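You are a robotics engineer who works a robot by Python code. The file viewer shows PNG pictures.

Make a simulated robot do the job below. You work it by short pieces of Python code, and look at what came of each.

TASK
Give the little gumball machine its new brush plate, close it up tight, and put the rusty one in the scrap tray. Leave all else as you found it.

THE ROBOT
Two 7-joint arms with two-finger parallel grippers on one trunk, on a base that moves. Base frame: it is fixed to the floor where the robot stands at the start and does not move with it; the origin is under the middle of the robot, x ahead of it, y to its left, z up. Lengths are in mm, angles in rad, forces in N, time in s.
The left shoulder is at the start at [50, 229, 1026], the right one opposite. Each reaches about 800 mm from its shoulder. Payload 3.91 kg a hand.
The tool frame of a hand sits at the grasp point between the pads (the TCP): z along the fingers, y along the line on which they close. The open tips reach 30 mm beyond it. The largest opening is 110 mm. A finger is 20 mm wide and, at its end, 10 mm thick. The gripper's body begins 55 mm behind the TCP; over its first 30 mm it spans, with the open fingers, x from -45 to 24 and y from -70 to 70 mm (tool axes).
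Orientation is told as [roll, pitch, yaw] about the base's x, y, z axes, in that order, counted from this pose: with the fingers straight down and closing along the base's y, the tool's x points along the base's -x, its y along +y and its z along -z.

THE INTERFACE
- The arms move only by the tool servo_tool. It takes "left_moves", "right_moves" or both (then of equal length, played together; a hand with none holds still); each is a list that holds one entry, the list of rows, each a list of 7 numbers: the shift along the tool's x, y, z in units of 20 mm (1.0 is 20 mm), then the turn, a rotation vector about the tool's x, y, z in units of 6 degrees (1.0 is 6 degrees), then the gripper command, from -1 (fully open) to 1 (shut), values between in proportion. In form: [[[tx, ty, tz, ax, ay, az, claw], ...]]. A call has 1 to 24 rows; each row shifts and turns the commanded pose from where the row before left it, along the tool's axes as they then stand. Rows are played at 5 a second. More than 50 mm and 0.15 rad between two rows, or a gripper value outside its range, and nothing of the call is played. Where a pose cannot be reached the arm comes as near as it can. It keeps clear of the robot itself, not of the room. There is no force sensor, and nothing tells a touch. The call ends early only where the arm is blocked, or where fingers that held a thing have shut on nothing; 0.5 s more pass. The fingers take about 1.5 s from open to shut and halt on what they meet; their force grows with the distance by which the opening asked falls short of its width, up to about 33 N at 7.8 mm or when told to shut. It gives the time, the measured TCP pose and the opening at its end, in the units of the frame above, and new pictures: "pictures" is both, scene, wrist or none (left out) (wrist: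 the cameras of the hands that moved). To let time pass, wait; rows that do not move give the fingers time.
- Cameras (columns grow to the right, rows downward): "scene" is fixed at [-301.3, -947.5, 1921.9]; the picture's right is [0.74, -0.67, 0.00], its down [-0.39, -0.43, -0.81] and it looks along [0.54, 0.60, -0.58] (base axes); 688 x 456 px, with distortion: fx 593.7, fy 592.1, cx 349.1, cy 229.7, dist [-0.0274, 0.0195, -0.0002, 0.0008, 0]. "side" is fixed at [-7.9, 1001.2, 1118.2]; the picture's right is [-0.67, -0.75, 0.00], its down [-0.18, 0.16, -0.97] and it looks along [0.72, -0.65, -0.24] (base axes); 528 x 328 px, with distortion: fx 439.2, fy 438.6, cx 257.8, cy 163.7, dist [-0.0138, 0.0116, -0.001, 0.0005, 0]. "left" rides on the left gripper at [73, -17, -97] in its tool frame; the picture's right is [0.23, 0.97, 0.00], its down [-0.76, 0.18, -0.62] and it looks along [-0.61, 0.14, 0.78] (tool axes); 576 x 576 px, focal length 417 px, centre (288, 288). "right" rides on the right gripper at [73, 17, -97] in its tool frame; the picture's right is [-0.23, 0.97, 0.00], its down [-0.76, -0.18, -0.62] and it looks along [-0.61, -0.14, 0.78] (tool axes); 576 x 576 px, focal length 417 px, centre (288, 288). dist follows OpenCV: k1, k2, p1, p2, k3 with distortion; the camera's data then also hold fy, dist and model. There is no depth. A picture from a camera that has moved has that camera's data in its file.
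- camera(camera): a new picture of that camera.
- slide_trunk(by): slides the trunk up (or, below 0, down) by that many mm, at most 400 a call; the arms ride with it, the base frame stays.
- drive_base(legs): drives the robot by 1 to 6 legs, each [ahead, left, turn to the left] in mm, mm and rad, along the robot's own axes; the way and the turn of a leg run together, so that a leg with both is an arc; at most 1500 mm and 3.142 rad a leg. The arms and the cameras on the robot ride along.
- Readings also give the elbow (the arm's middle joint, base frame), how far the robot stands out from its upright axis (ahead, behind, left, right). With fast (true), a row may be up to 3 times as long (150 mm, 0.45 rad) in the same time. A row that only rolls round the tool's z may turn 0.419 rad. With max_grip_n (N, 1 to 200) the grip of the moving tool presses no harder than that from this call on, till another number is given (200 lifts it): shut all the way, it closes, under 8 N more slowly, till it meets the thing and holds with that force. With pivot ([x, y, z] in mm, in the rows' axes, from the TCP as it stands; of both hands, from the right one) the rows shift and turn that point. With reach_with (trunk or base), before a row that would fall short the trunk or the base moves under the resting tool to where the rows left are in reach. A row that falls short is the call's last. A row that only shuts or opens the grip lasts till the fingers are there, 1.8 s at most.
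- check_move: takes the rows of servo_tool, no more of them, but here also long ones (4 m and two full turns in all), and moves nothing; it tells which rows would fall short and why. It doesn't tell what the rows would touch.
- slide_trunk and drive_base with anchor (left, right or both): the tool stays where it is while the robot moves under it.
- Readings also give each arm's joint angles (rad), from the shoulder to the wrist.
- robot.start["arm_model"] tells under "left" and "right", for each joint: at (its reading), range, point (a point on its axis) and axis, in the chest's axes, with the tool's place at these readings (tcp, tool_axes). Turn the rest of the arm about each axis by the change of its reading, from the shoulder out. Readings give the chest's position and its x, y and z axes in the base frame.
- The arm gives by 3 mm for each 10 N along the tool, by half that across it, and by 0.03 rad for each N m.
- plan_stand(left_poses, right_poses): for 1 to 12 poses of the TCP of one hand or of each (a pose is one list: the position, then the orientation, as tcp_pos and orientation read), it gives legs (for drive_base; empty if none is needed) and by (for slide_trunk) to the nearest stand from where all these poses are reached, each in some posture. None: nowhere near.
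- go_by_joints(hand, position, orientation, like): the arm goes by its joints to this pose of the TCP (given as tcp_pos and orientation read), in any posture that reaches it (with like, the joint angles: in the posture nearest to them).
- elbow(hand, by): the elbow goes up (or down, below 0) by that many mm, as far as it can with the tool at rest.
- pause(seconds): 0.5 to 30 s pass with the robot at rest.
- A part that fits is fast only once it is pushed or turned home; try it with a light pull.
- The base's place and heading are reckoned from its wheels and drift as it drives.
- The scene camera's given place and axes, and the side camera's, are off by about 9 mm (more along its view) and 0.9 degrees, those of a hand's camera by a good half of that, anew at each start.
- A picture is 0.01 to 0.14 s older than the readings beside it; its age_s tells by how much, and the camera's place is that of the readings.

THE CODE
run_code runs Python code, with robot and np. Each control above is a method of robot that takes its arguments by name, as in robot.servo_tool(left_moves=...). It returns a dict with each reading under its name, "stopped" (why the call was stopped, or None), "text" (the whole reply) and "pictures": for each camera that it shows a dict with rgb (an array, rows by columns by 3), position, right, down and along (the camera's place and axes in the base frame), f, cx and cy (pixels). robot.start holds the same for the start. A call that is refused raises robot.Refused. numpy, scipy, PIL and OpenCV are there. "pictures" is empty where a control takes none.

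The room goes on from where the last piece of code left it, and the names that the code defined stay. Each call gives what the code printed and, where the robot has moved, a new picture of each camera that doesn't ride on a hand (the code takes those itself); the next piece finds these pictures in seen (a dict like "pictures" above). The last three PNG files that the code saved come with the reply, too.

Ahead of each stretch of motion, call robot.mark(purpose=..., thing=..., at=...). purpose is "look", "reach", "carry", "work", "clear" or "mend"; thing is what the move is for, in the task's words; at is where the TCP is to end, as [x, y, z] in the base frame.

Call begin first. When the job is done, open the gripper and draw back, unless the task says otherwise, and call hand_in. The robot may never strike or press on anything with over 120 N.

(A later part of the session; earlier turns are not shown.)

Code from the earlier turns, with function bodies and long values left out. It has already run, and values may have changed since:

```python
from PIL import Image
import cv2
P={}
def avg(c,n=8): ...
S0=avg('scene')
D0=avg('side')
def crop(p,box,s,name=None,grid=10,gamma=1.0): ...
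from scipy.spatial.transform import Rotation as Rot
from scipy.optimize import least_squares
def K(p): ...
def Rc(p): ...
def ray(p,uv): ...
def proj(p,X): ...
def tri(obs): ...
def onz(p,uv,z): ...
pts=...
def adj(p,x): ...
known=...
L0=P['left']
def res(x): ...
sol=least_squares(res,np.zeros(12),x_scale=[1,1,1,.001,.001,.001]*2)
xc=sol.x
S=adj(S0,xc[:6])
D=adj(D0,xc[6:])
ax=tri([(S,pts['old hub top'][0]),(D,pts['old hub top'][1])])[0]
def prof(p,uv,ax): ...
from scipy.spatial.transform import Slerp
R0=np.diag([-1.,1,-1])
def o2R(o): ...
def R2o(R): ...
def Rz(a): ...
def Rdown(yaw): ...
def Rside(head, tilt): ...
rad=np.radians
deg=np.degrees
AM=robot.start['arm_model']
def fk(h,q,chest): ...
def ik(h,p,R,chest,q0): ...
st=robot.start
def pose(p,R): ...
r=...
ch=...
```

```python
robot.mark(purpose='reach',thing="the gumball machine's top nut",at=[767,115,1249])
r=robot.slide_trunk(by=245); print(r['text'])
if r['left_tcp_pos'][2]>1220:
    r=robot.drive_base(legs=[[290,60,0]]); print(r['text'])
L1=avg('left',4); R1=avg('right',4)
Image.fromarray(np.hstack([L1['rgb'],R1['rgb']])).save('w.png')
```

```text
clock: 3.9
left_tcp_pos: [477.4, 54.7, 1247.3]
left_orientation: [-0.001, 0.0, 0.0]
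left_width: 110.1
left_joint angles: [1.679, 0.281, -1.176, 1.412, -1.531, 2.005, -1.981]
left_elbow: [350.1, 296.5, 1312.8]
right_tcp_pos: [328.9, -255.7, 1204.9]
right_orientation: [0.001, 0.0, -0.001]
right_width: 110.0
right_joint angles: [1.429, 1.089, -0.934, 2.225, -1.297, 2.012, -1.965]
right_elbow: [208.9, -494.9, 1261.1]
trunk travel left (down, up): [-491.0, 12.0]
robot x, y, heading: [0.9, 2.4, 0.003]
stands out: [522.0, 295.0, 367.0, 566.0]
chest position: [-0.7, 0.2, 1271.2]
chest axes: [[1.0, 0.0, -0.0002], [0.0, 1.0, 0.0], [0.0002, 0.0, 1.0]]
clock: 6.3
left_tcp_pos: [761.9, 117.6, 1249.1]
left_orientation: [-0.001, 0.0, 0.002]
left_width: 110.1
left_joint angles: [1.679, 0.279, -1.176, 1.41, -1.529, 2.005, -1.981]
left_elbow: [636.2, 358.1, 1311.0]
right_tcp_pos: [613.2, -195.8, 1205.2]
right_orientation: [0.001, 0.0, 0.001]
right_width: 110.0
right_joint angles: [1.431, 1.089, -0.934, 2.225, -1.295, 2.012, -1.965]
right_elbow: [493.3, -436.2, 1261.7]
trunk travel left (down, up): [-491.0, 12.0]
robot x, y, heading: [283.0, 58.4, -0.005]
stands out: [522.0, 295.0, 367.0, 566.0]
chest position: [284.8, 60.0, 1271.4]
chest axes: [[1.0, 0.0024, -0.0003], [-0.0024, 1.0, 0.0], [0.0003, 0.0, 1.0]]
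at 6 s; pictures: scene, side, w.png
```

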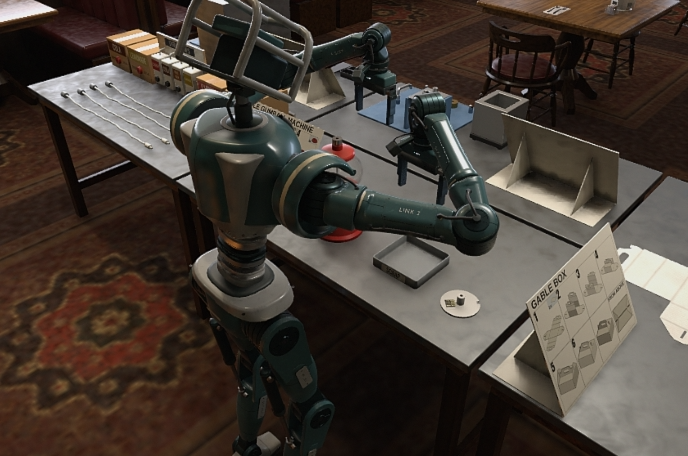

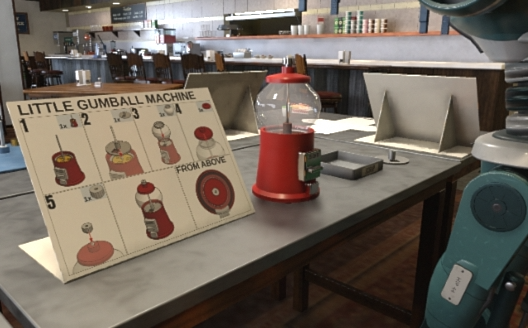

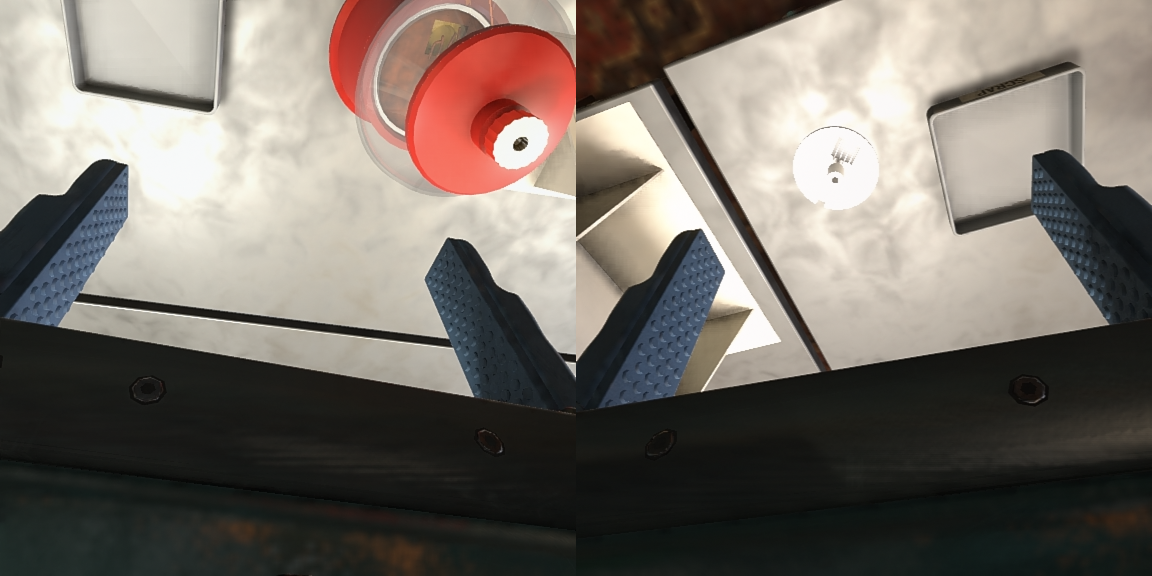

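```python
cur=r
def TP(r,h): return np.array(r[h+'_tcp_pos'],float),o2R(r[h+'_orientation'])
print(repr(r['left_tcp_pos']),repr(r['left_orientation']))
for h,p in [('left',L1),('right',R1)]:
    t,R=TP(r,h); print(h,R.T@(p['position']-t)); 
    with np.printoptions(precision=4): print(R.T@Rc(p))
    print(proj(p,[t+R@np.array([x,y,30]) for y in (-55,55) for x in (10,-10)]))
S1=avg('scene');D1=avg('side')
a=np.vstack([np.hstack([crop(L1,(80,150,160,230),7,gamma=.7),crop(L1,(405,220,485,300),7,gamma=.7)]),np.hstack([crop(R1,(90,215,170,295),7,gamma=.7),crop(R1,(430,140,510,220),7,gamma=.7)])]); Image.fromarray(a).save('a.png')
crop(L1,(320,0,576,210),5,'b.png',grid=20)
crop(R1,(200,110,320,225),9,'c.png',gamma=2.5)
```

```text
[761.9, 117.6, 1249.1] [-0.001, 0.0, 0.002]
left [ 72.04 -17.75 -97.08]
[[ 0.2279 -0.7616 -0.6066]
 [ 0.9737  0.1776  0.1428]
 [-0.001  -0.6232  0.7821]]
[[128.13 165.99]
 [128.41 220.42]
 [447.94 234.23]
 [423.87 278.1 ]]
right [ 72.08  18.37 -96.38]
[[-0.2253 -0.7613 -0.608 ]
 [ 0.9743 -0.1762 -0.1404]
 [-0.0002 -0.624   0.7814]]
[[124.71 235.  ]
 [149.02 278.97]
 [445.49 167.29]
 [445.23 221.72]]
at 6 s; pictures: a.png, b.png, c.png
```

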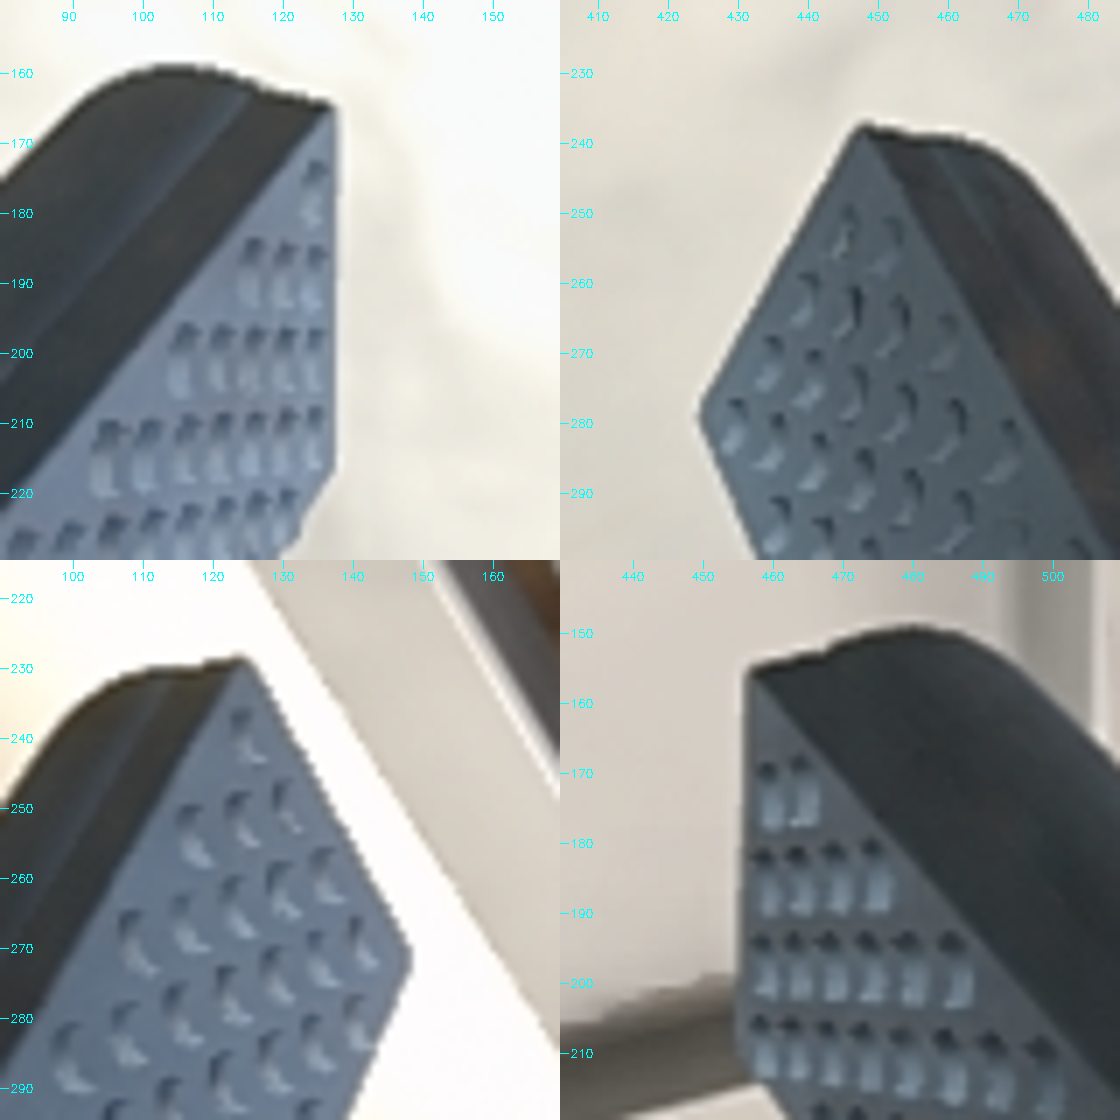

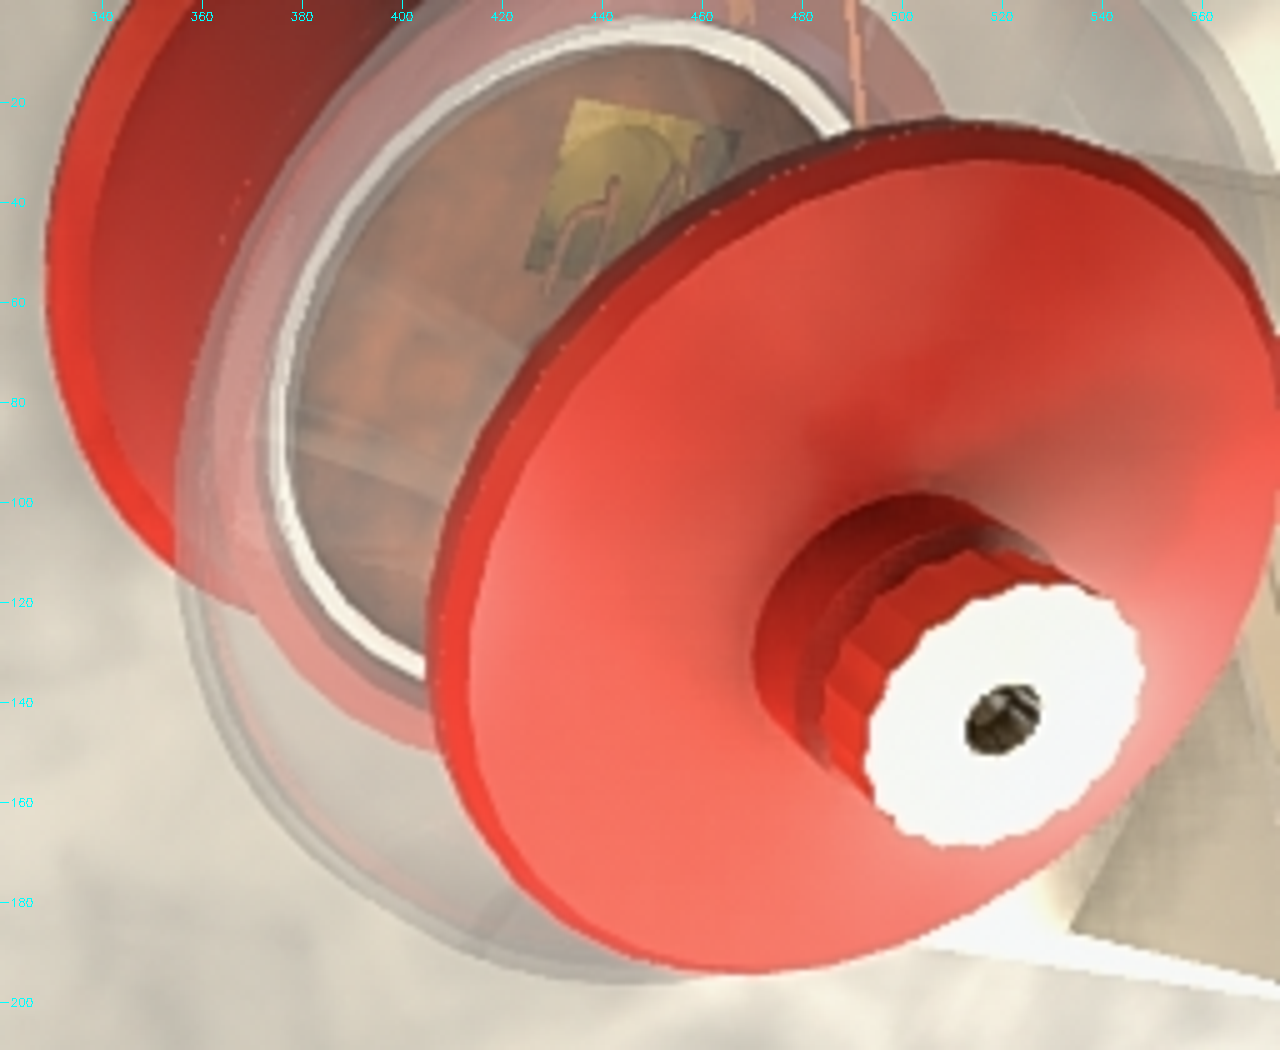

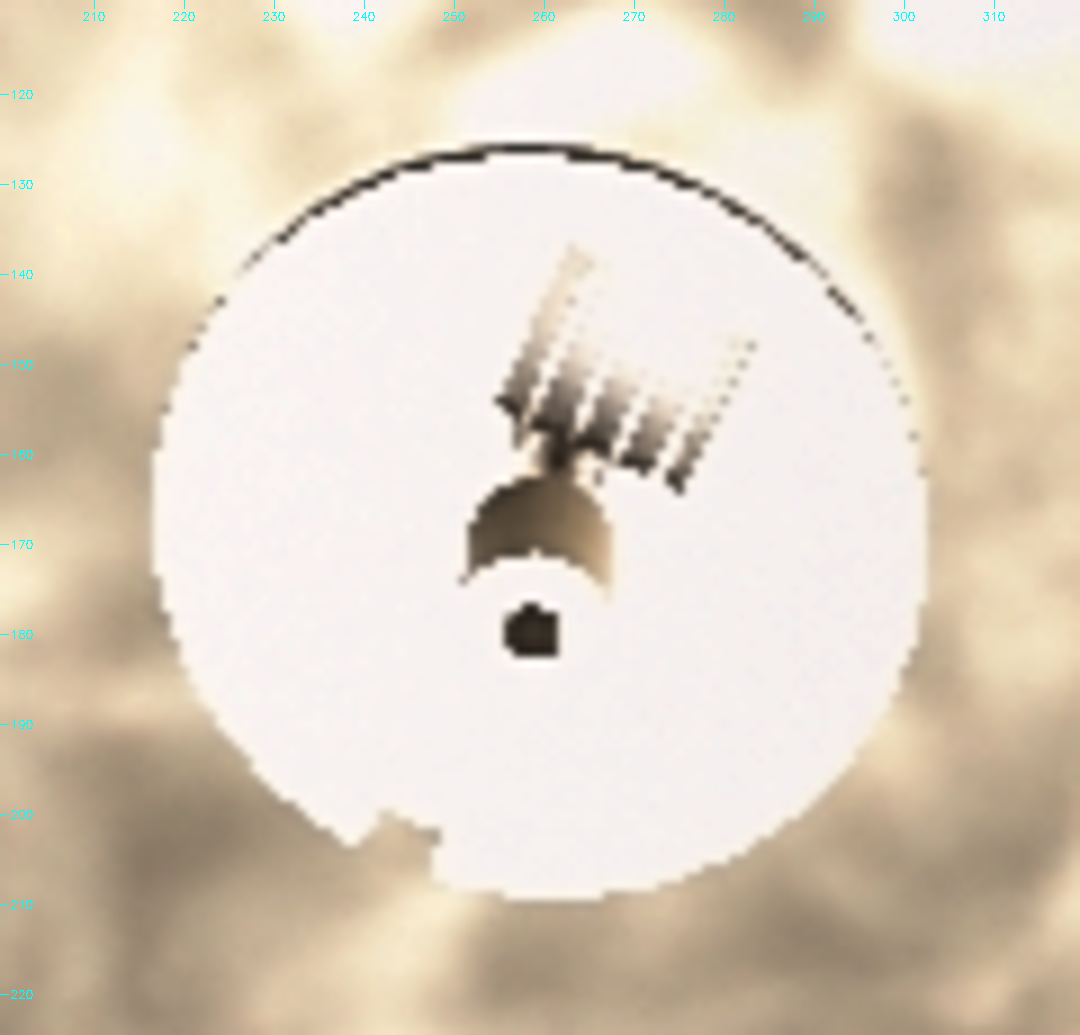

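```python
for i in range(2):
  for h in ['left','right']:
    r=robot.camera(camera=h); p=r['pictures'][h]
    if i==0 and h=='left': print(r['text'])
    if h+'_tcp_pos' in r:
        t,R=TP(r,h); print(h,t,R.T@(p['position']-t), fk(h,r[h+'_joint angles'],np.array(r['chest position']))[0])
    else: print(p['position'])
a=np.hstack([crop(S1,(335,50,405,125),8,gamma=.7),crop(S1,(385,135,455,210),8,gamma=.7)]); Image.fromarray(a).save('a.png')
a=np.hstack([crop(L1,(50,0,240,190),4,grid=20),crop(R1,(340,55,520,245),4,grid=20)]); Image.fromarray(a).save('b.png')
```

```text
taken
[ 689.9   99.8 1346.2]
[ 541.1 -177.6 1301.6]
[ 689.9   99.8 1346.2]
[ 541.1 -177.6 1301.6]
at 6 s; pictures: a.png, b.png
```

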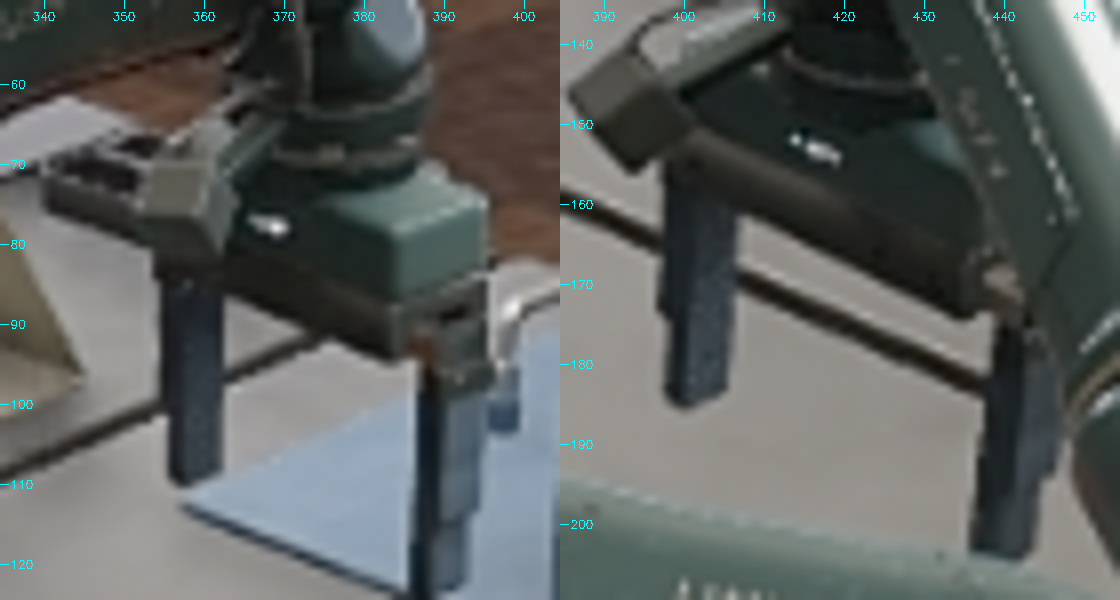

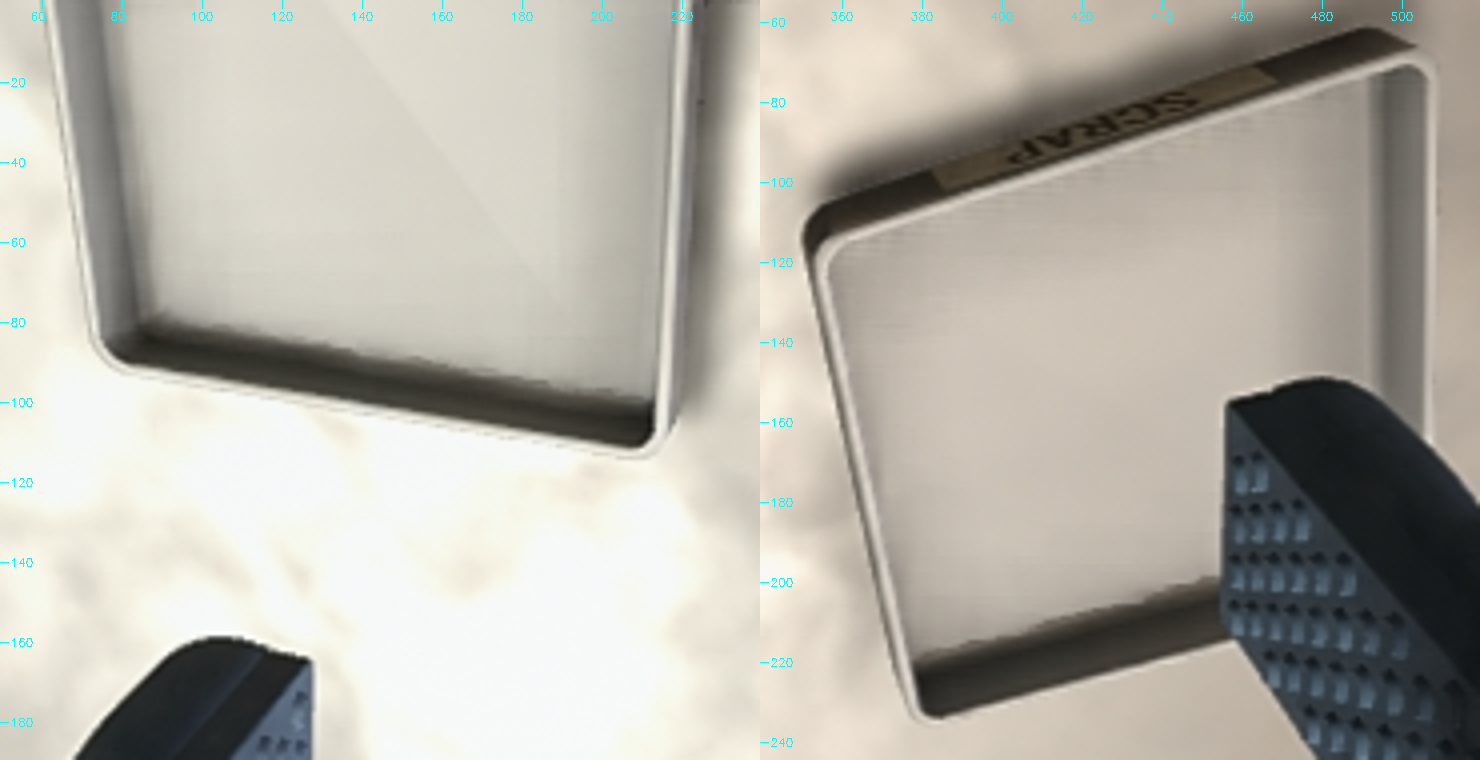

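```python
def orth(M): u,s,vt=np.linalg.svd(M); return u@vt
MN={'left':(np.array([72.6,-16.9,-96.8]),orth(np.array([[.2266,-.7615,-.6073],[.974,.177,.1414],[0,-.6236,.7818]]))),
    'right':(np.array([72.6,16.9,-96.8]),orth(np.array([[-.2266,-.7615,-.6073],[.974,-.177,-.1414],[0,-.6236,.7818]])))}
def tag(p,h,r=None):
    R=Rc(p)@MN[h][1].T; t=p['position']-R@MN[h][0]; p['t_cam']=t.copy()
    if r is not None:
        t2,R2=TP(r,h); p['t_read']=t2; t=(t+t2)/2; R=orth(R+R2)
    p['hand']=h;p['t']=t;p['R']=R; return p
tag(L1,'left',cur);tag(R1,'right',cur)
MX={'left':np.zeros(6),'right':np.zeros(6)}
def hcam(h,t,R,x=None):
    x=MX[h] if x is None else x
    M=R@Rot.from_rotvec(x[3:]).as_matrix()@MN[h][1]
    return dict(position=t+R@(MN[h][0]+x[:3]),right=M[:,0],down=M[:,1],along=M[:,2],f=416.7,cx=287.5,cy=287.5)
def C(p):
    c=hcam(p['hand'],p['t'],p['R']); c['rgb']=p['rgb']; return c
pads={'left':[(-55,1,(127.2,164.3)),(-55,-1,(127.3,216.7)),(55,1,(447.6,237.2)),(55,-1,(424.3,278.8))],
      'right':[(-55,1,(124.4,228.3)),(-55,-1,(148.7,271.7)),(55,1,(456.3,154.7)),(55,-1,(455,209.5))]}
screws={'left':[(-1,(147.5,389)),(1,(489.5,441.5))],'right':[(-1,(84.5,443.5)),(1,(452.5,389.5))]}
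PICS={'L1':L1,'R1':R1}
OBS={k:[('S',a,.5),('D',b,.5)] for k,(a,b) in pts.items()}
OBS['nut top'].append(('L1',(520.1,143.3),.7))
OBS['new hub top'].append(('R1',(258.6,179.8),.7))
OBS['tray nearleft top'].append(('R1',(506,70.5),1))
OBS['tray nearright top'].append(('R1',(355.5,116.5),1))
OBS['tray farright']+=[('R1',(379.5,233.7),1),('L1',(75.5,88.5),1)]
OBS['tray farleft']=[('S',(407,232.8),.5),('L1',(213,111.3),1)]
KN=[('S',L1['t']+[0,60,-30],(358.8,108.7),.7),('S',L1['t']+[0,-60,-30],(389.3,122.7),.7),('S',R1['t']+[0,60,-30],(401.3,183.8),.7)]
def BA(verbose=True):
    global S,D,PT,padp
    names=list(OBS); pn=list(PICS)
    def cams(x):
        c={'S':adj(S0,x[:6]),'D':adj(D0,x[6:12])}; mx={'left':x[12:18],'right':x[18:24]}
        for i,n in enumerate(pn):
            p=PICS[n]; e=x[29+6*i:35+6*i]; c[n]=hcam(p['hand'],p['t']+e[:3],Rot.from_rotvec(e[3:]).as_matrix()@p['R'],mx[p['hand']])
        return c,mx
    n0=29+6*len(pn)
    x0=np.zeros(n0); x0[24:29]=[9.5,30,24,27,-62]
    c,_=cams(x0); X0=[tri([(c[n],uv) for n,uv,s in OBS[k]])[0] for k in names]
    sig=np.r_[[6]*3,[.01]*3,[6]*3,[.01]*3,[3]*3,[.006]*3,[3]*3,[.006]*3,.7,.5,2,10,10,([.4]*3+[.001]*3)*len(pn)]
    def f(x):
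        c,mx=cams(x); r=[(x[:n0]-x0)/sig]
        for h in mx:
            k=hcam(h,np.zeros(3),np.eye(3),mx[h])
            for y,s,uv in pads[h]: r.append((proj(k,[s*x[24],y,x[25]])[0]-uv)/.7)
            for s,uv in screws[h]: r.append((proj(k,[x[26],s*x[27],x[28]])[0]-uv)/1.5)
        for n,X,uv,s in KN: r.append((proj(c[n],X)[0]-uv)/s)
        for i,k in enumerate(names):
            for n,uv,s in OBS[k]: r.append((proj(c[n],x[n0+3*i:n0+3*i+3])[0]-uv)/s)
        return np.concatenate(r)
    s=least_squares(f,np.r_[x0,np.ravel(X0)],x_scale=np.r_[sig,np.ones(3*len(names))]); x=s.x
    c,mx=cams(x); S,D=c['S'],c['D']; MX.update(mx); padp=x[24:29]
    sd=np.sqrt(np.diag(np.linalg.inv(s.jac.T@s.jac)))
    PT={k:x[n0+3*i:n0+3*i+3] for i,k in enumerate(names)}
    print('rms',np.sqrt(np.mean(s.fun**2)),'max',np.abs(s.fun).max(),np.abs(s.fun).argmax()-n0,'pad',padp)
    for h in mx: print(h,mx[h][:3],deg(mx[h][3:]))
    for i,k in enumerate(names): print(k,PT[k],sd[n0+3*i:n0+3*i+3])
    return s
s=BA(); print(s.fun)
```

```text
rms 0.4745553928367838 max 1.8523360835639784 -20 pad [  9.53  29.91  23.45  24.79 -62.37]
left [-1.82 -0.3  -0.16] [ 0.44  0.36 -0.56]
right [-3.82 -2.73  2.78] [-0.64 -0.47 -0.02]
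nut top [ 739.12  245.29 1110.02] [0.92 1.69 2.28]
old hub top [739.6  245.04 954.1 ] [1.89 1.93 2.36]
new hub top [ 753.07 -258.41  812.49] [2.08 1.21 2.82]
tray nearleft top [694.95  31.69 808.13] [1.75 1.4  2.48]
tray nearright top [ 706.86 -131.85  808.56] [1.92 1.21 2.71]
tray farright [ 867.51 -119.26  812.9 ] [2.17 1.06 2.55]
plate centre [ 753.01 -258.38  781.89] [2.54 1.8  3.  ]
tray farleft [854.57  42.65 812.64] [2.36 1.35 3.35]
[-0.37 -0.67  0.46 -0.66 -0.11 -0.3   0.6  -0.08 -0.47  0.06 -0.14  0.16 -0.61 -0.1  -0.05  1.27  1.04 -1.62 -1.27 -0.91  0.93 -1.85 -1.36 -0.05  0.05 -0.18
 -0.27 -0.22 -0.04 -0.16 -0.05 -0.05 -0.03  0.17 -0.09  0.06  0.21  0.08  0.2  -0.13  0.2   0.26  0.43 -0.29  0.4   0.18 -0.74 -0.04 -0.14 -0.05  0.24 -0.07
 -0.16  0.18 -0.39 -0.1  -0.05 -0.02  0.58  0.01 -0.07 -0.14  0.06 -0.07 -0.15 -0.39 -0.05 -0.6  -0.04  0.3  -0.08  0.02 -0.73  0.18  0.46 -0.02 -0.03  0.03
 -0.21  0.09  0.14  0.64 -0.12  0.63  0.12  0.44 -0.11  0.72  0.35 -0.88 -0.58 -0.08 -0.85 -0.64  0.29  0.17 -0.05 -0.05  0.55 -0.31  0.71 -0.34 -0.25  0.21
  0.8   0.01 -0.41  0.05 -0.13  0.1   0.13  0.   -0.    0.   -0.  ]
at 6 s; pictures: none, as the robot has not moved
```

```python
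CMD={'left':[L1['t'].copy(),L1['R'].copy(),110.],'right':[R1['t'].copy(),R1['R'].copy(),110.]}
def claw(w): return float(np.clip(1-2*w/110,-1,1))
def torows(h,poses,start=None):
    t,R,_=start or CMD[h]; rows=[]
    for t2,R2,w in poses:
        rows.append([float(v) for v in np.r_[R.T@(t2-t)/20,deg(Rot.from_matrix(R.T@R2).as_rotvec())/6]]+[claw(w)]); t,R=t2,R2
    return rows
def path(h,wps,v=35,om=.13,blend=30,start=None,acc=12):
    # waypoints (pos,R,width); None keeps. corners rounded, eased speed; v in mm per row
    W=[list(start or CMD[h])]
    for w in wps: W.append([W[-1][i] if w[i] is None else (np.array(w[i],float) if i<2 else float(w[i])) for i in range(3)])
    Ls=[max(np.linalg.norm(b[0]-a[0]),Rot.from_matrix(a[1].T@b[1]).magnitude()*v/om,1e-3) for a,b in zip(W,W[1:])]
    s=np.r_[0,np.cumsum(Ls)]; sl=Slerp(s,Rot.from_matrix([w[1] for w in W]))
    def lin(u): return np.array([np.interp(u,s,[w[0][k] for w in W]) for k in range(3)])
    def pos(u):
        for i in range(1,len(W)-1):
            b=min(blend,Ls[i-1]/2,Ls[i]/2)
            if b>0 and abs(u-s[i])<b:
                k=(u-s[i]+b)/(2*b); return (1-k)**2*lin(s[i]-b)+2*k*(1-k)*W[i][0]+k*k*lin(s[i]+b)
        return lin(u)
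    n=1
    while True:
        st_=np.array([min(v,acc*(i+1),acc*(n-i)) for i in range(n)],float)
        if st_.sum()>=s[-1]: break
        n+=1
    us=np.minimum(np.cumsum(st_)*s[-1]/st_.sum(),s[-1])
    return [(pos(u),sl(u).as_matrix(),float(np.interp(u,s,[w[2] for w in W]))) for u in us]
def report(r,hs):
    for h in hs:
        t,R=TP(r,h); print(h,'at',t,'err',t-CMD[h][0],'rot',deg(Rot.from_matrix(R@CMD[h][1].T).as_rotvec()),'w',r[h+'_width'],'q',np.array(r[h+'_joint angles']),'t',r['clock'],'chest z',r['chest position'][2])
def play(left=None,right=None,quiet=False,**kw):
    global cur
    d={h:list(p) for h,p in (('left',left),('right',right)) if p}
    n=max(len(p) for p in d.values())
    for h in d: d[h]+=[d[h][-1]]*(n-len(d[h]))
    for i in range(0,n,24):
        r=robot.servo_tool(**{h+'_moves':[torows(h,d[h][i:i+24])] for h in d},**kw); cur=r
        for h in d: CMD[h]=list(d[h][i:i+24][-1])
        if r['stopped']:
            print(r['text']); report(r,d); raise RuntimeError('stopped: '+str(r['stopped']))
    if not quiet: report(r,d)
    return r
def check(h,poses):
    if len(poses)>24: poses=[poses[int(i)] for i in np.linspace(0,len(poses)-1,24).round()]
    print(robot.check_move(**{h+'_moves':[torows(h,poses)]})['text'])
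def shot(h,n=3): return tag(avg(h,n),h,cur)
AX=PT['nut top'][:2].copy()
p=path('left',[([*AX,1185],Rdown(-.6),56),([*AX,1155],None,50)])
print(len(p)); check('left',p)
robot.mark(purpose='reach',thing="the gumball machine's top nut",at=[float(AX[0]),float(AX[1]),1155])
r=play(left=p); print(r['text'])
L2=shot('left'); D2=avg('side'); print(L2['t_cam'],L2['t_read'])
print(proj(C(L2),PT['nut top']))
crop(L2,(0,0,576,400),2.3,'a.png',grid=20); crop(D2,(240,0,340,100),9,'b.png')
```

```text
8
every row is in reach
left at [ 739.5  245.4 1155. ] err [0.38 0.11 0.  ] rot [ 0.03  0.05 -0.06] w 49.4 q [ 1.68  0.76 -1.48  1.78 -1.46  1.72 -2.71] t 8.4 chest z 1271.6
clock: 8.4
left_tcp_pos: [739.5, 245.4, 1155.0]
left_orientation: [0.0, 0.001, -0.601]
left_width: 49.4
left_joint angles: [1.679, 0.763, -1.478, 1.785, -1.457, 1.717, -2.709]
left_elbow: [571.7, 488.3, 1298.0]
right_tcp_pos: [613.3, -195.8, 1205.4]
right_orientation: [0.001, 0.0, 0.001]
right_width: 110.0
right_joint angles: [1.429, 1.089, -0.934, 2.225, -1.295, 2.012, -1.965]
right_elbow: [493.3, -436.2, 1261.7]
left joints allow a turn about the tool's z of: [0.175, -5.76]
trunk travel left (down, up): [-491.0, 12.0]
robot x, y, heading: [283.4, 58.4, -0.005]
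stands out: [506.0, 295.0, 492.0, 566.0]
chest position: [284.9, 60.1, 1271.6]
chest axes: [[1.0, 0.0023, 0.0], [-0.0023, 1.0, 0.0], [0.0, 0.0, 1.0]]
[ 737.44  245.46 1156.19] [ 739.5  245.4 1155. ]
[[289.93 207.84]]
at 8 s; pictures: scene, side, a.png, b.png
```

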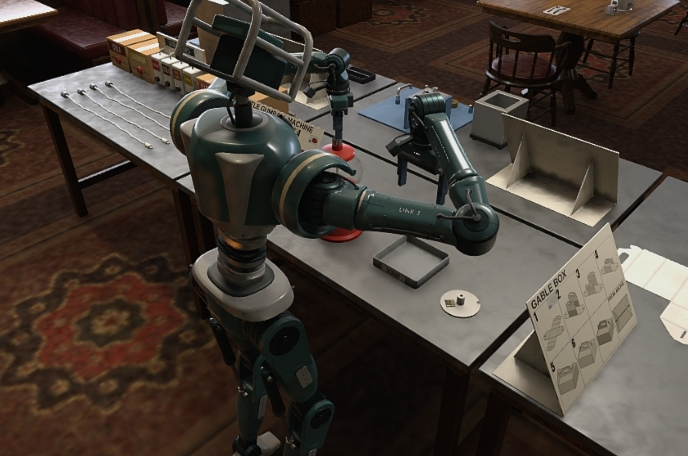

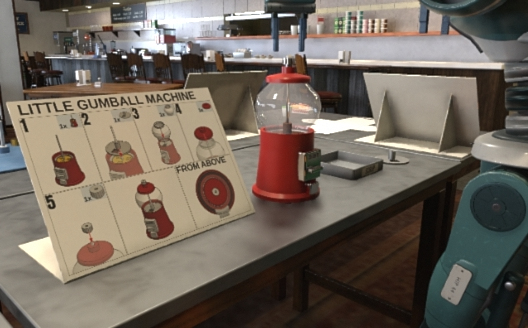

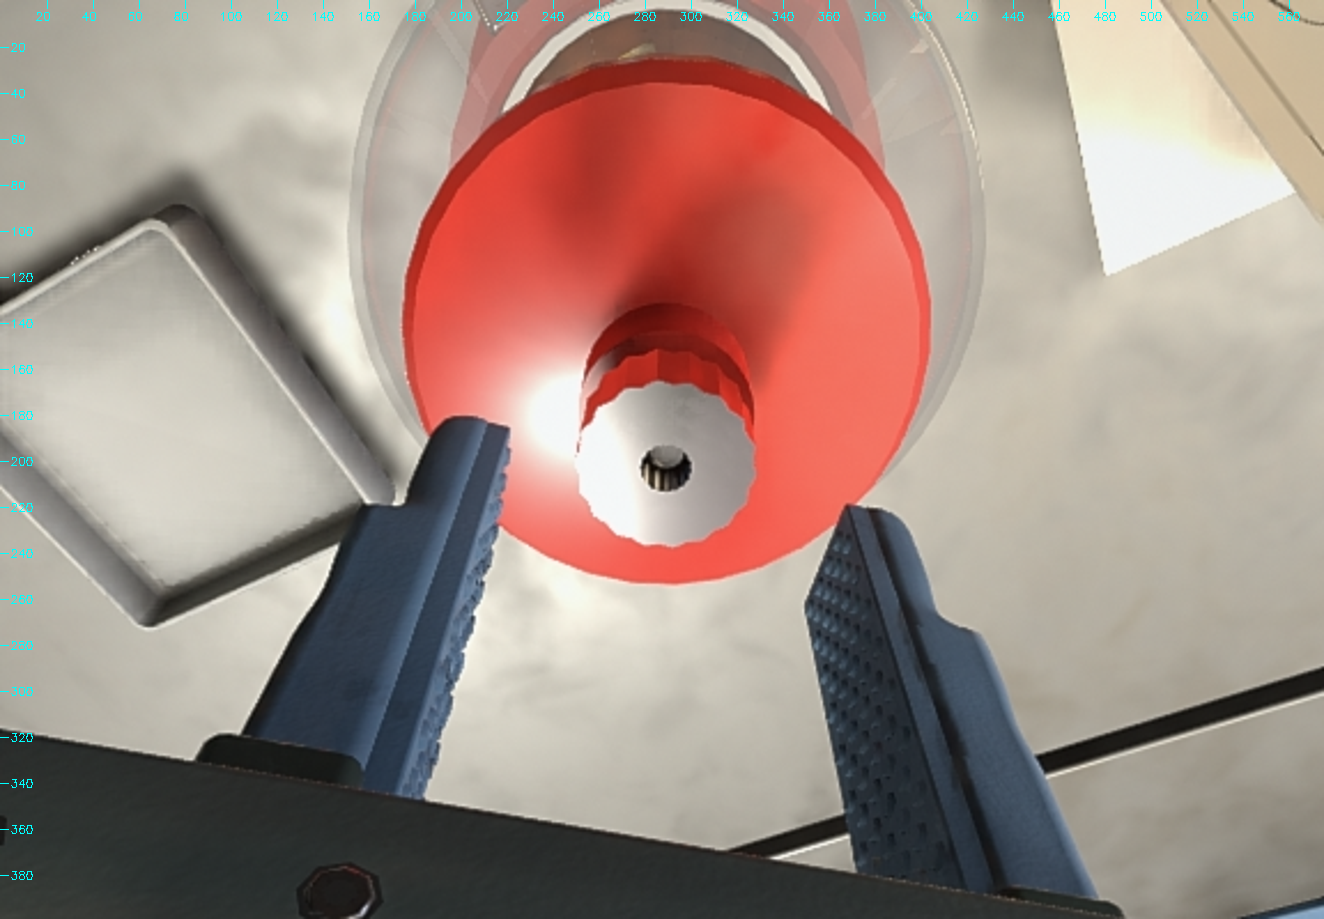

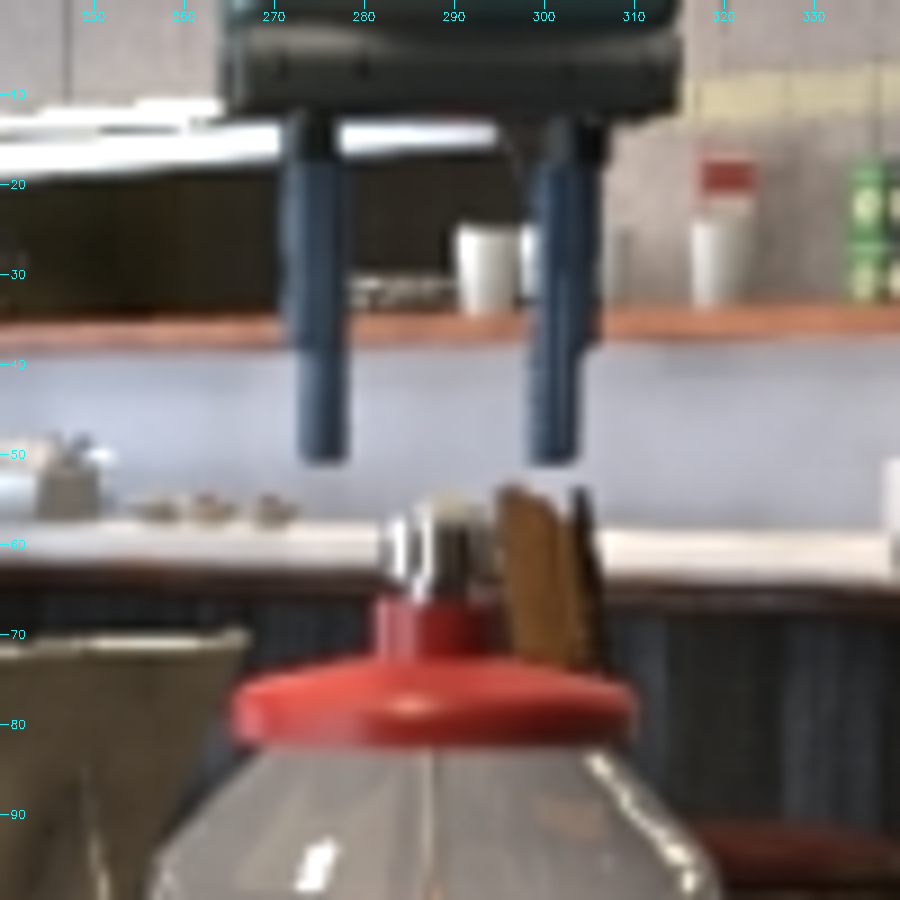

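```python
def tag(p,h,r):
    R=Rc(p)@MN[h][1].T; p['t_cam']=p['position']-R@MN[h][0]
    t2,R2=TP(r,h); p['t_read']=t2; p['hand']=h;p['t']=.85*t2+.15*p['t_cam'];p['R']=orth(.3*R+.7*R2); p['cmd']=[np.copy(v) for v in CMD[h]]; p['w']=r[h+'_width']; return p
for p in (L1,R1,L2): p['t']=.85*p['t_read']+.15*p['t_cam']
PICS['L2']=L2
OBS['nut top']=[('S',(336.7,138),.5),('D',(288,55.8),1),('L1',(520.1,143.3),.7),('L2',(289.1,202.8),.7)]
OBS['tray nearleft top'].append(('L2',(66,97),1)); OBS['tray farleft'].append(('L2',(172.5,215),1.5)); OBS['tray farright'].append(('L2',(64,273.5),1.5))
KN.append(('D',L2['t']+[0,0,-30],(288.2,51.1),.3))
pads['left']+=[(-24.8,1,(221.2,185.5)),(24.8,1,(367.5,219)),(24.8,-1,(349.5,262))]
s=BA()
def circ(c,r,n=72): a=np.linspace(0,2*np.pi,n); return np.array(c)+r*np.c_[np.cos(a),np.sin(a),0*a]
def over(p,box,s,curves,name=None,grid=20,gamma=1.,cam=None):
    a=crop(p,box,s,grid=grid,gamma=gamma); cam=cam or C(p)
    for X in curves:
        for u in (proj(cam,X)+.5-box[:2])*s-.5: cv2.circle(a,(int(round(u[0])),int(round(u[1]))),1,(0,255,0),-1)
    if name: Image.fromarray(a).save(name)
    return a
n=PT['nut top']
c2=C(L2)
for k,uv in {'rod top':(289.2,197.5)}.items(): print(k,prof(c2,uv,n))
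over(L2,(160,10,420,270),4.5,[circ(n,15.5),circ(n,4.3,16),circ([*n[:2],1091],15.5),circ([*n[:2],1076],16),circ([*n[:2],1067],51),circ([*n[:2],1056],53)],'a.png')
```

```text
rms 0.8633390980920183 max 5.080440912592375 89 pad [  9.49  29.77  22.91  25.11 -61.96]
left [-1.71 -0.7   0.  ] [ 0.28  0.24 -0.61]
right [-3.83 -2.49  2.81] [-0.55 -0.48 -0.  ]
nut top [ 738.45  245.7  1110.21] [0.51 0.41 0.92]
old hub top [738.69 244.26 955.21] [1.64 1.64 1.33]
new hub top [ 752.1  -259.35  814.35] [1.68 1.14 2.29]
tray nearleft top [693.33  28.22 811.52] [1.2  0.96 1.56]
tray nearright top [ 705.81 -133.23  810.48] [1.56 1.16 2.1 ]
tray farright [ 868.09 -118.98  812.47] [1.6  1.03 1.92]
plate centre [ 751.72 -259.55  783.82] [2.16 1.76 2.45]
tray farleft [855.88  46.23 804.86] [1.7  1.16 2.53]
rod top (np.float64(0.2), np.float64(1104.3))
at 8 s; pictures: a.png
```

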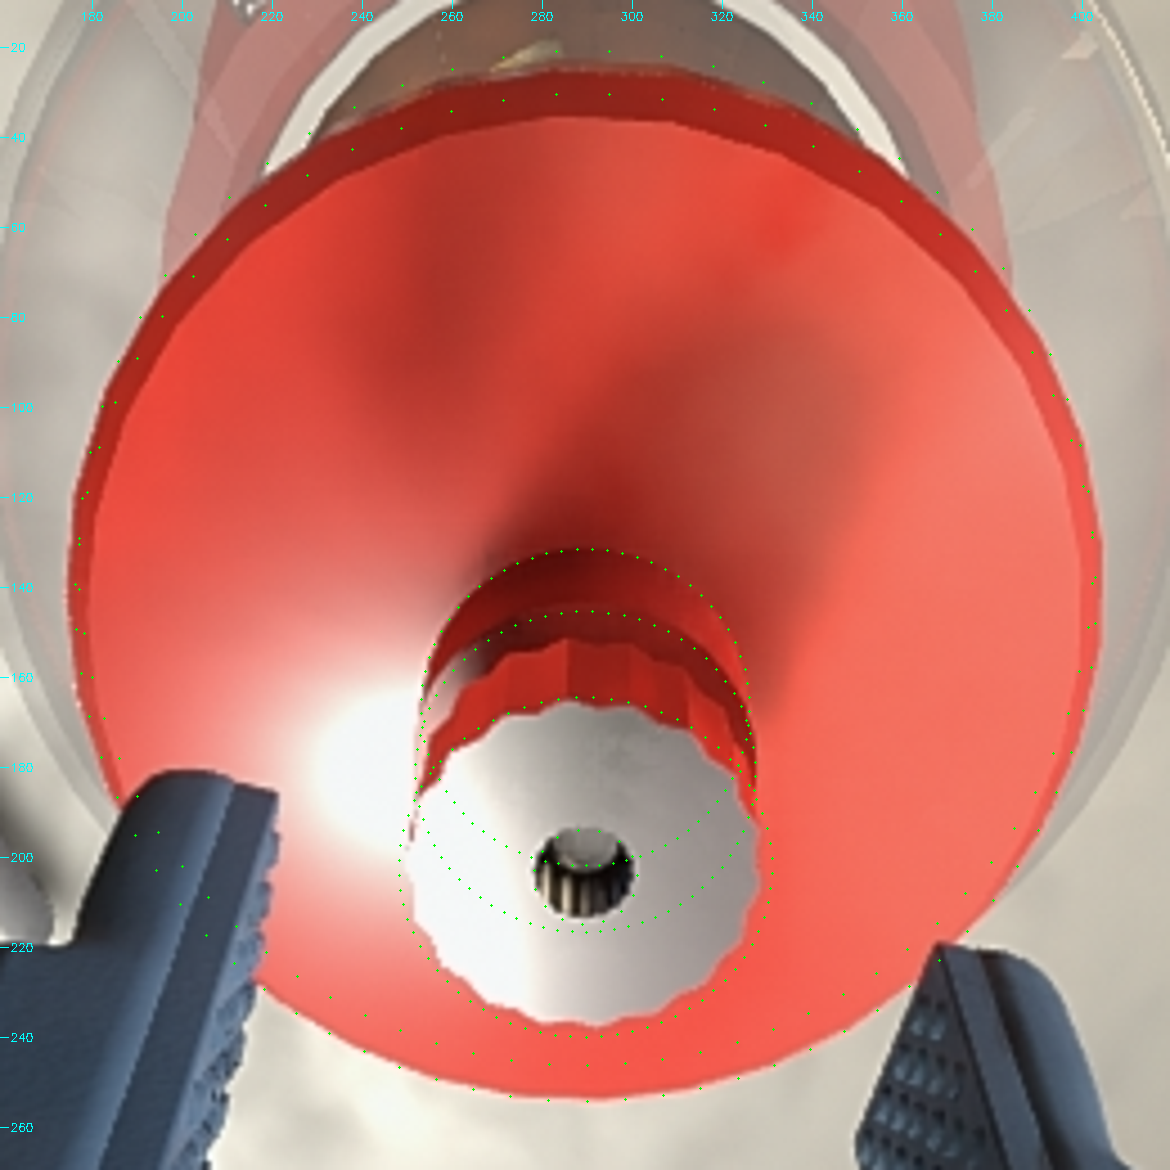

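```python
OBS['tray farleft'].pop(); s=BA()
AX=PT['nut top'][:2].copy()
def grip(h,w,**kw): return play(**{h:[(CMD[h][0],CMD[h][1],w)]},**kw)
def spin(h,ang,dz=0,w=None,step=.38,xy=None):
    t,R,w0=CMD[h]; w=w0 if w is None else w; n=1
    while True:
        s_=np.array([min(step,.19*(i+1),.19*(n-i)) for i in range(n)])
        if s_.sum()>=abs(ang): break
        n+=1
    d=np.array([0,0,dz],float)
    if xy is not None: d[:2]=np.array(xy)-t[:2]
    return [(t+d*k,Rz(ang*k)@R,w) for k in np.cumsum(s_)/s_.sum()]
def mark(p,th,at): robot.mark(purpose=p,thing=th,at=[round(float(v),1) for v in at])
NUT="the gumball machine's top nut"
mark('reach',NUT,[*AX,1125])
play(left=path('left',[([*AX,1125],None,46)]))
L3=shot('left')
grip('left',0)
L4=shot('left'); D4=avg('side')
mark('work',NUT,[*AX,1125])
play(left=spin('left',.35,.15,step=.1))
L5=shot('left'); D5=avg('side')
Image.fromarray(np.hstack([crop(p,(130,0,450,350),1.6,grid=20) for p in (L3,L4,L5)])).save('a.png')
Image.fromarray(np.hstack([crop(p,(240,20,340,210),5) for p in (D4,D5)])).save('b.png')
```

```text
rms 0.620715919205241 max 2.0154436371064293 41 pad [  9.47  29.79  23.21  24.79 -62.46]
left [-2.18 -0.29 -0.28] [ 0.42  0.46 -0.55]
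right [-4.1  -2.74  2.58] [-0.62 -0.35 -0.05]
nut top [ 738.46  245.7  1109.6 ] [0.51 0.41 0.93]
old hub top [738.37 244.11 955.74] [1.64 1.64 1.33]
new hub top [ 750.54 -258.67  816.06] [1.69 1.14 2.29]
tray nearleft top [691.88  28.54 812.59] [1.21 0.96 1.56]
tray nearright top [ 704.51 -132.99  812.12] [1.57 1.16 2.11]
tray farright [ 866.11 -119.    813.96] [1.63 1.02 1.93]
plate centre [ 750.27 -259.19  785.74] [2.17 1.76 2.45]
tray farleft [853.21  42.9  813.84] [1.96 1.28 2.9 ]
left at [ 737.7  246.8 1124.5] err [-0.76  1.1  -0.5 ] rot [ 0.08  0.01 -0.06] w 46.2 q [ 1.62  0.78 -1.5   1.81 -1.51  1.67 -2.71] t 9.4 chest z 1271.6
left at [ 737.3  246.4 1124.3] err [-1.16  0.7  -0.7 ] rot [ 0.03  0.05 -0.06] w 28.8 q [ 1.62  0.78 -1.5   1.81 -1.51  1.66 -2.71] t 10.2 chest z 1271.6
left at [ 737.3  246.5 1124.4] err [-1.16  0.8  -0.75] rot [-0.06  0.01 -0.  ] w 28.8 q [ 1.62  0.78 -1.5   1.81 -1.51  1.67 -2.35] t 11.5 chest z 1271.6
at 11 s; pictures: scene, side, a.png, b.png
```

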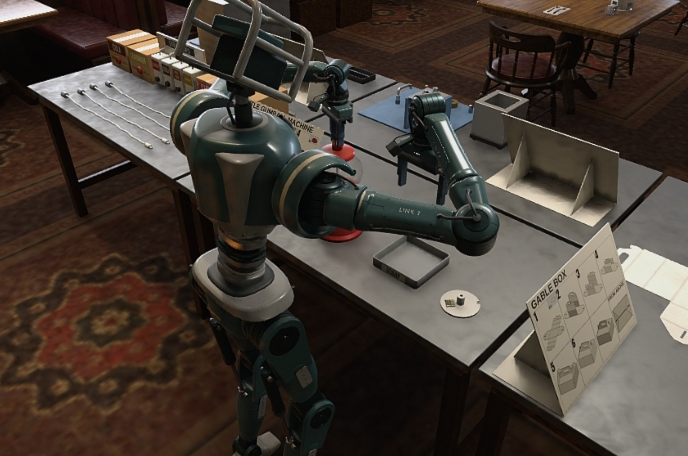

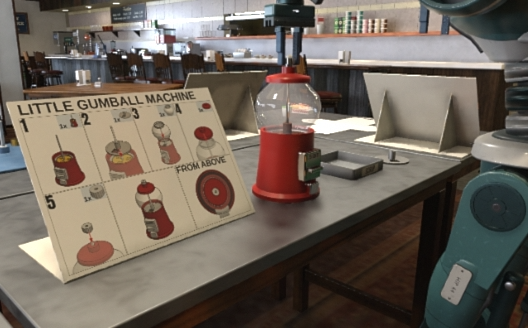

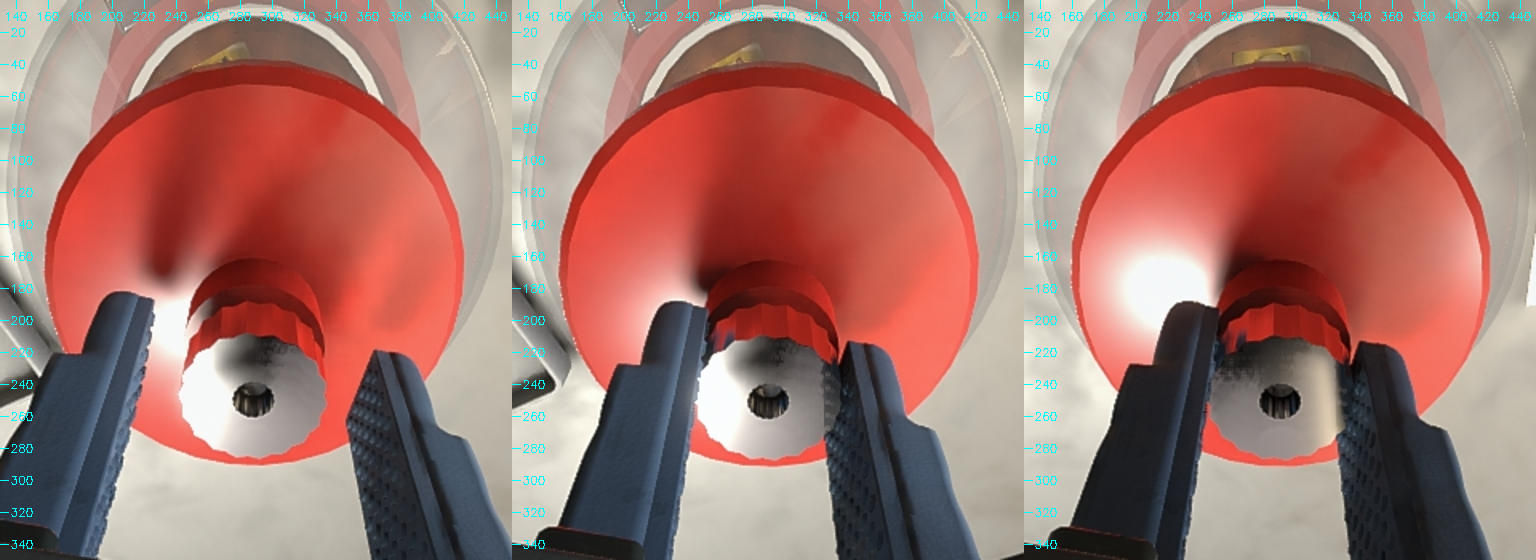

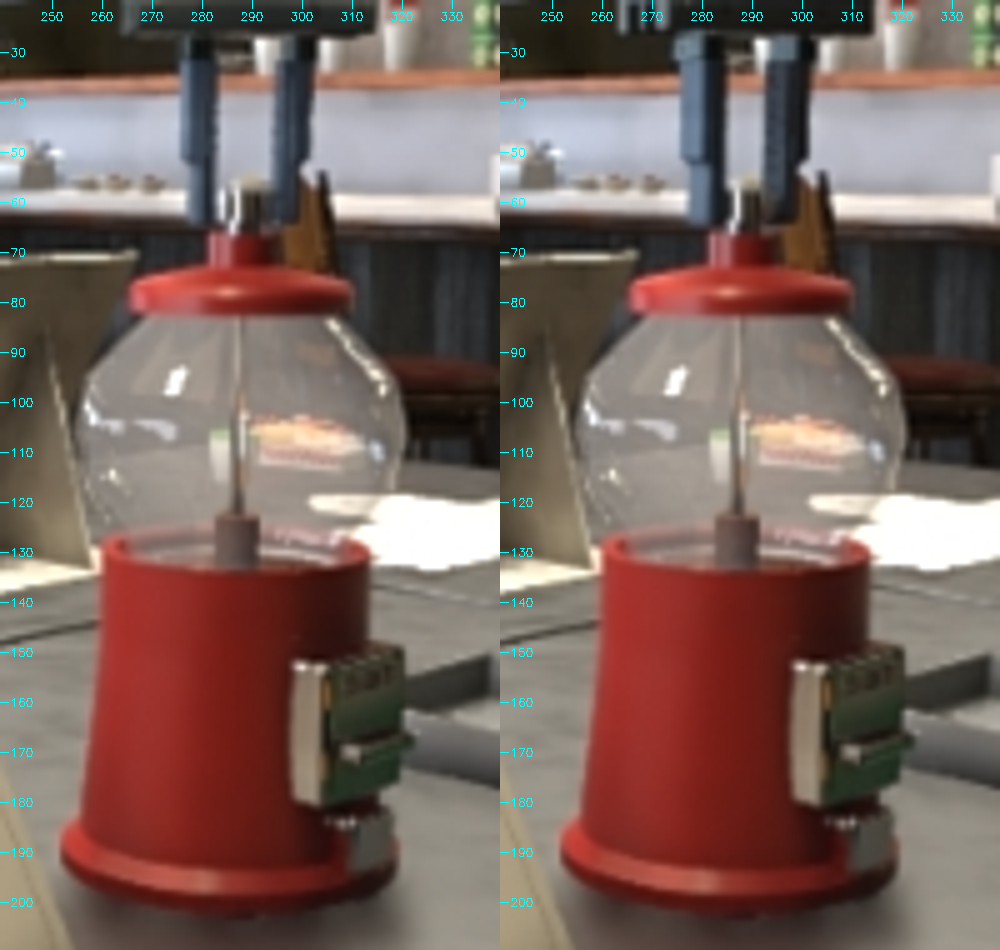

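```python
from scipy.ndimage import map_coordinates
def edge_circle(p,cam,c,r,angs,ch,rng=3.,sign=0,n=41):
    # subpixel edge points along radial rays round a level circle
    im=cv2.GaussianBlur(ch(p['rgb'].astype(np.float32)),(0,0),.6); out=[]
    for a in angs:
        rs=np.linspace(r-rng,r+rng,n); X=np.array(c)+np.outer(rs,[np.cos(a),np.sin(a),0]); uv=proj(cam,X)
        if uv.min()<1 or uv.max()>574: continue
        g=np.gradient(map_coordinates(im,[uv[:,1],uv[:,0]],order=3)); g=np.abs(g) if sign==0 else g*sign
        i=g.argmax(); out.append(X[i])
    return np.array(out)
def fitc(X,r=None):
    if r is None:
        s=least_squares(lambda x:np.hypot(X[:,0]-x[0],X[:,1]-x[1])-x[2],[*X[:,:2].mean(0),np.ptp(X[:,:2],axis=0).max()/2],loss='soft_l1',f_scale=.15); return np.r_[s.x,np.median(np.abs(s.fun))]
    s=least_squares(lambda x:np.hypot(X[:,0]-x[0],X[:,1]-x[1])-r,fitc(X)[:2],loss='soft_l1',f_scale=.15); return np.r_[s.x,r,np.median(np.abs(s.fun))]
p=spin('left',2.6,1.3); check('left',spin('left',5.3,2.5))
mark('work',NUT,p[-1][0])
play(left=p)
L6=shot('left'); D6=avg('side')
Image.fromarray(np.hstack([crop(p,(150,20,430,300),2.6,grid=20) for p in (L5,L6)])).save('a.png')
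Image.fromarray(np.hstack([crop(p,(260,35,320,90),10) for p in (D5,D6)])).save('b.png')
```

```text
every row is in reach
left at [ 735.8  245.6 1126.3] err [-2.66 -0.1  -0.15] rot [0. 0. 0.] w 28.8 q [ 1.67  0.78 -1.56  1.81 -1.48  1.63  0.24] t 13.4 chest z 1271.4
at 13 s; pictures: scene, side, a.png, b.png
```

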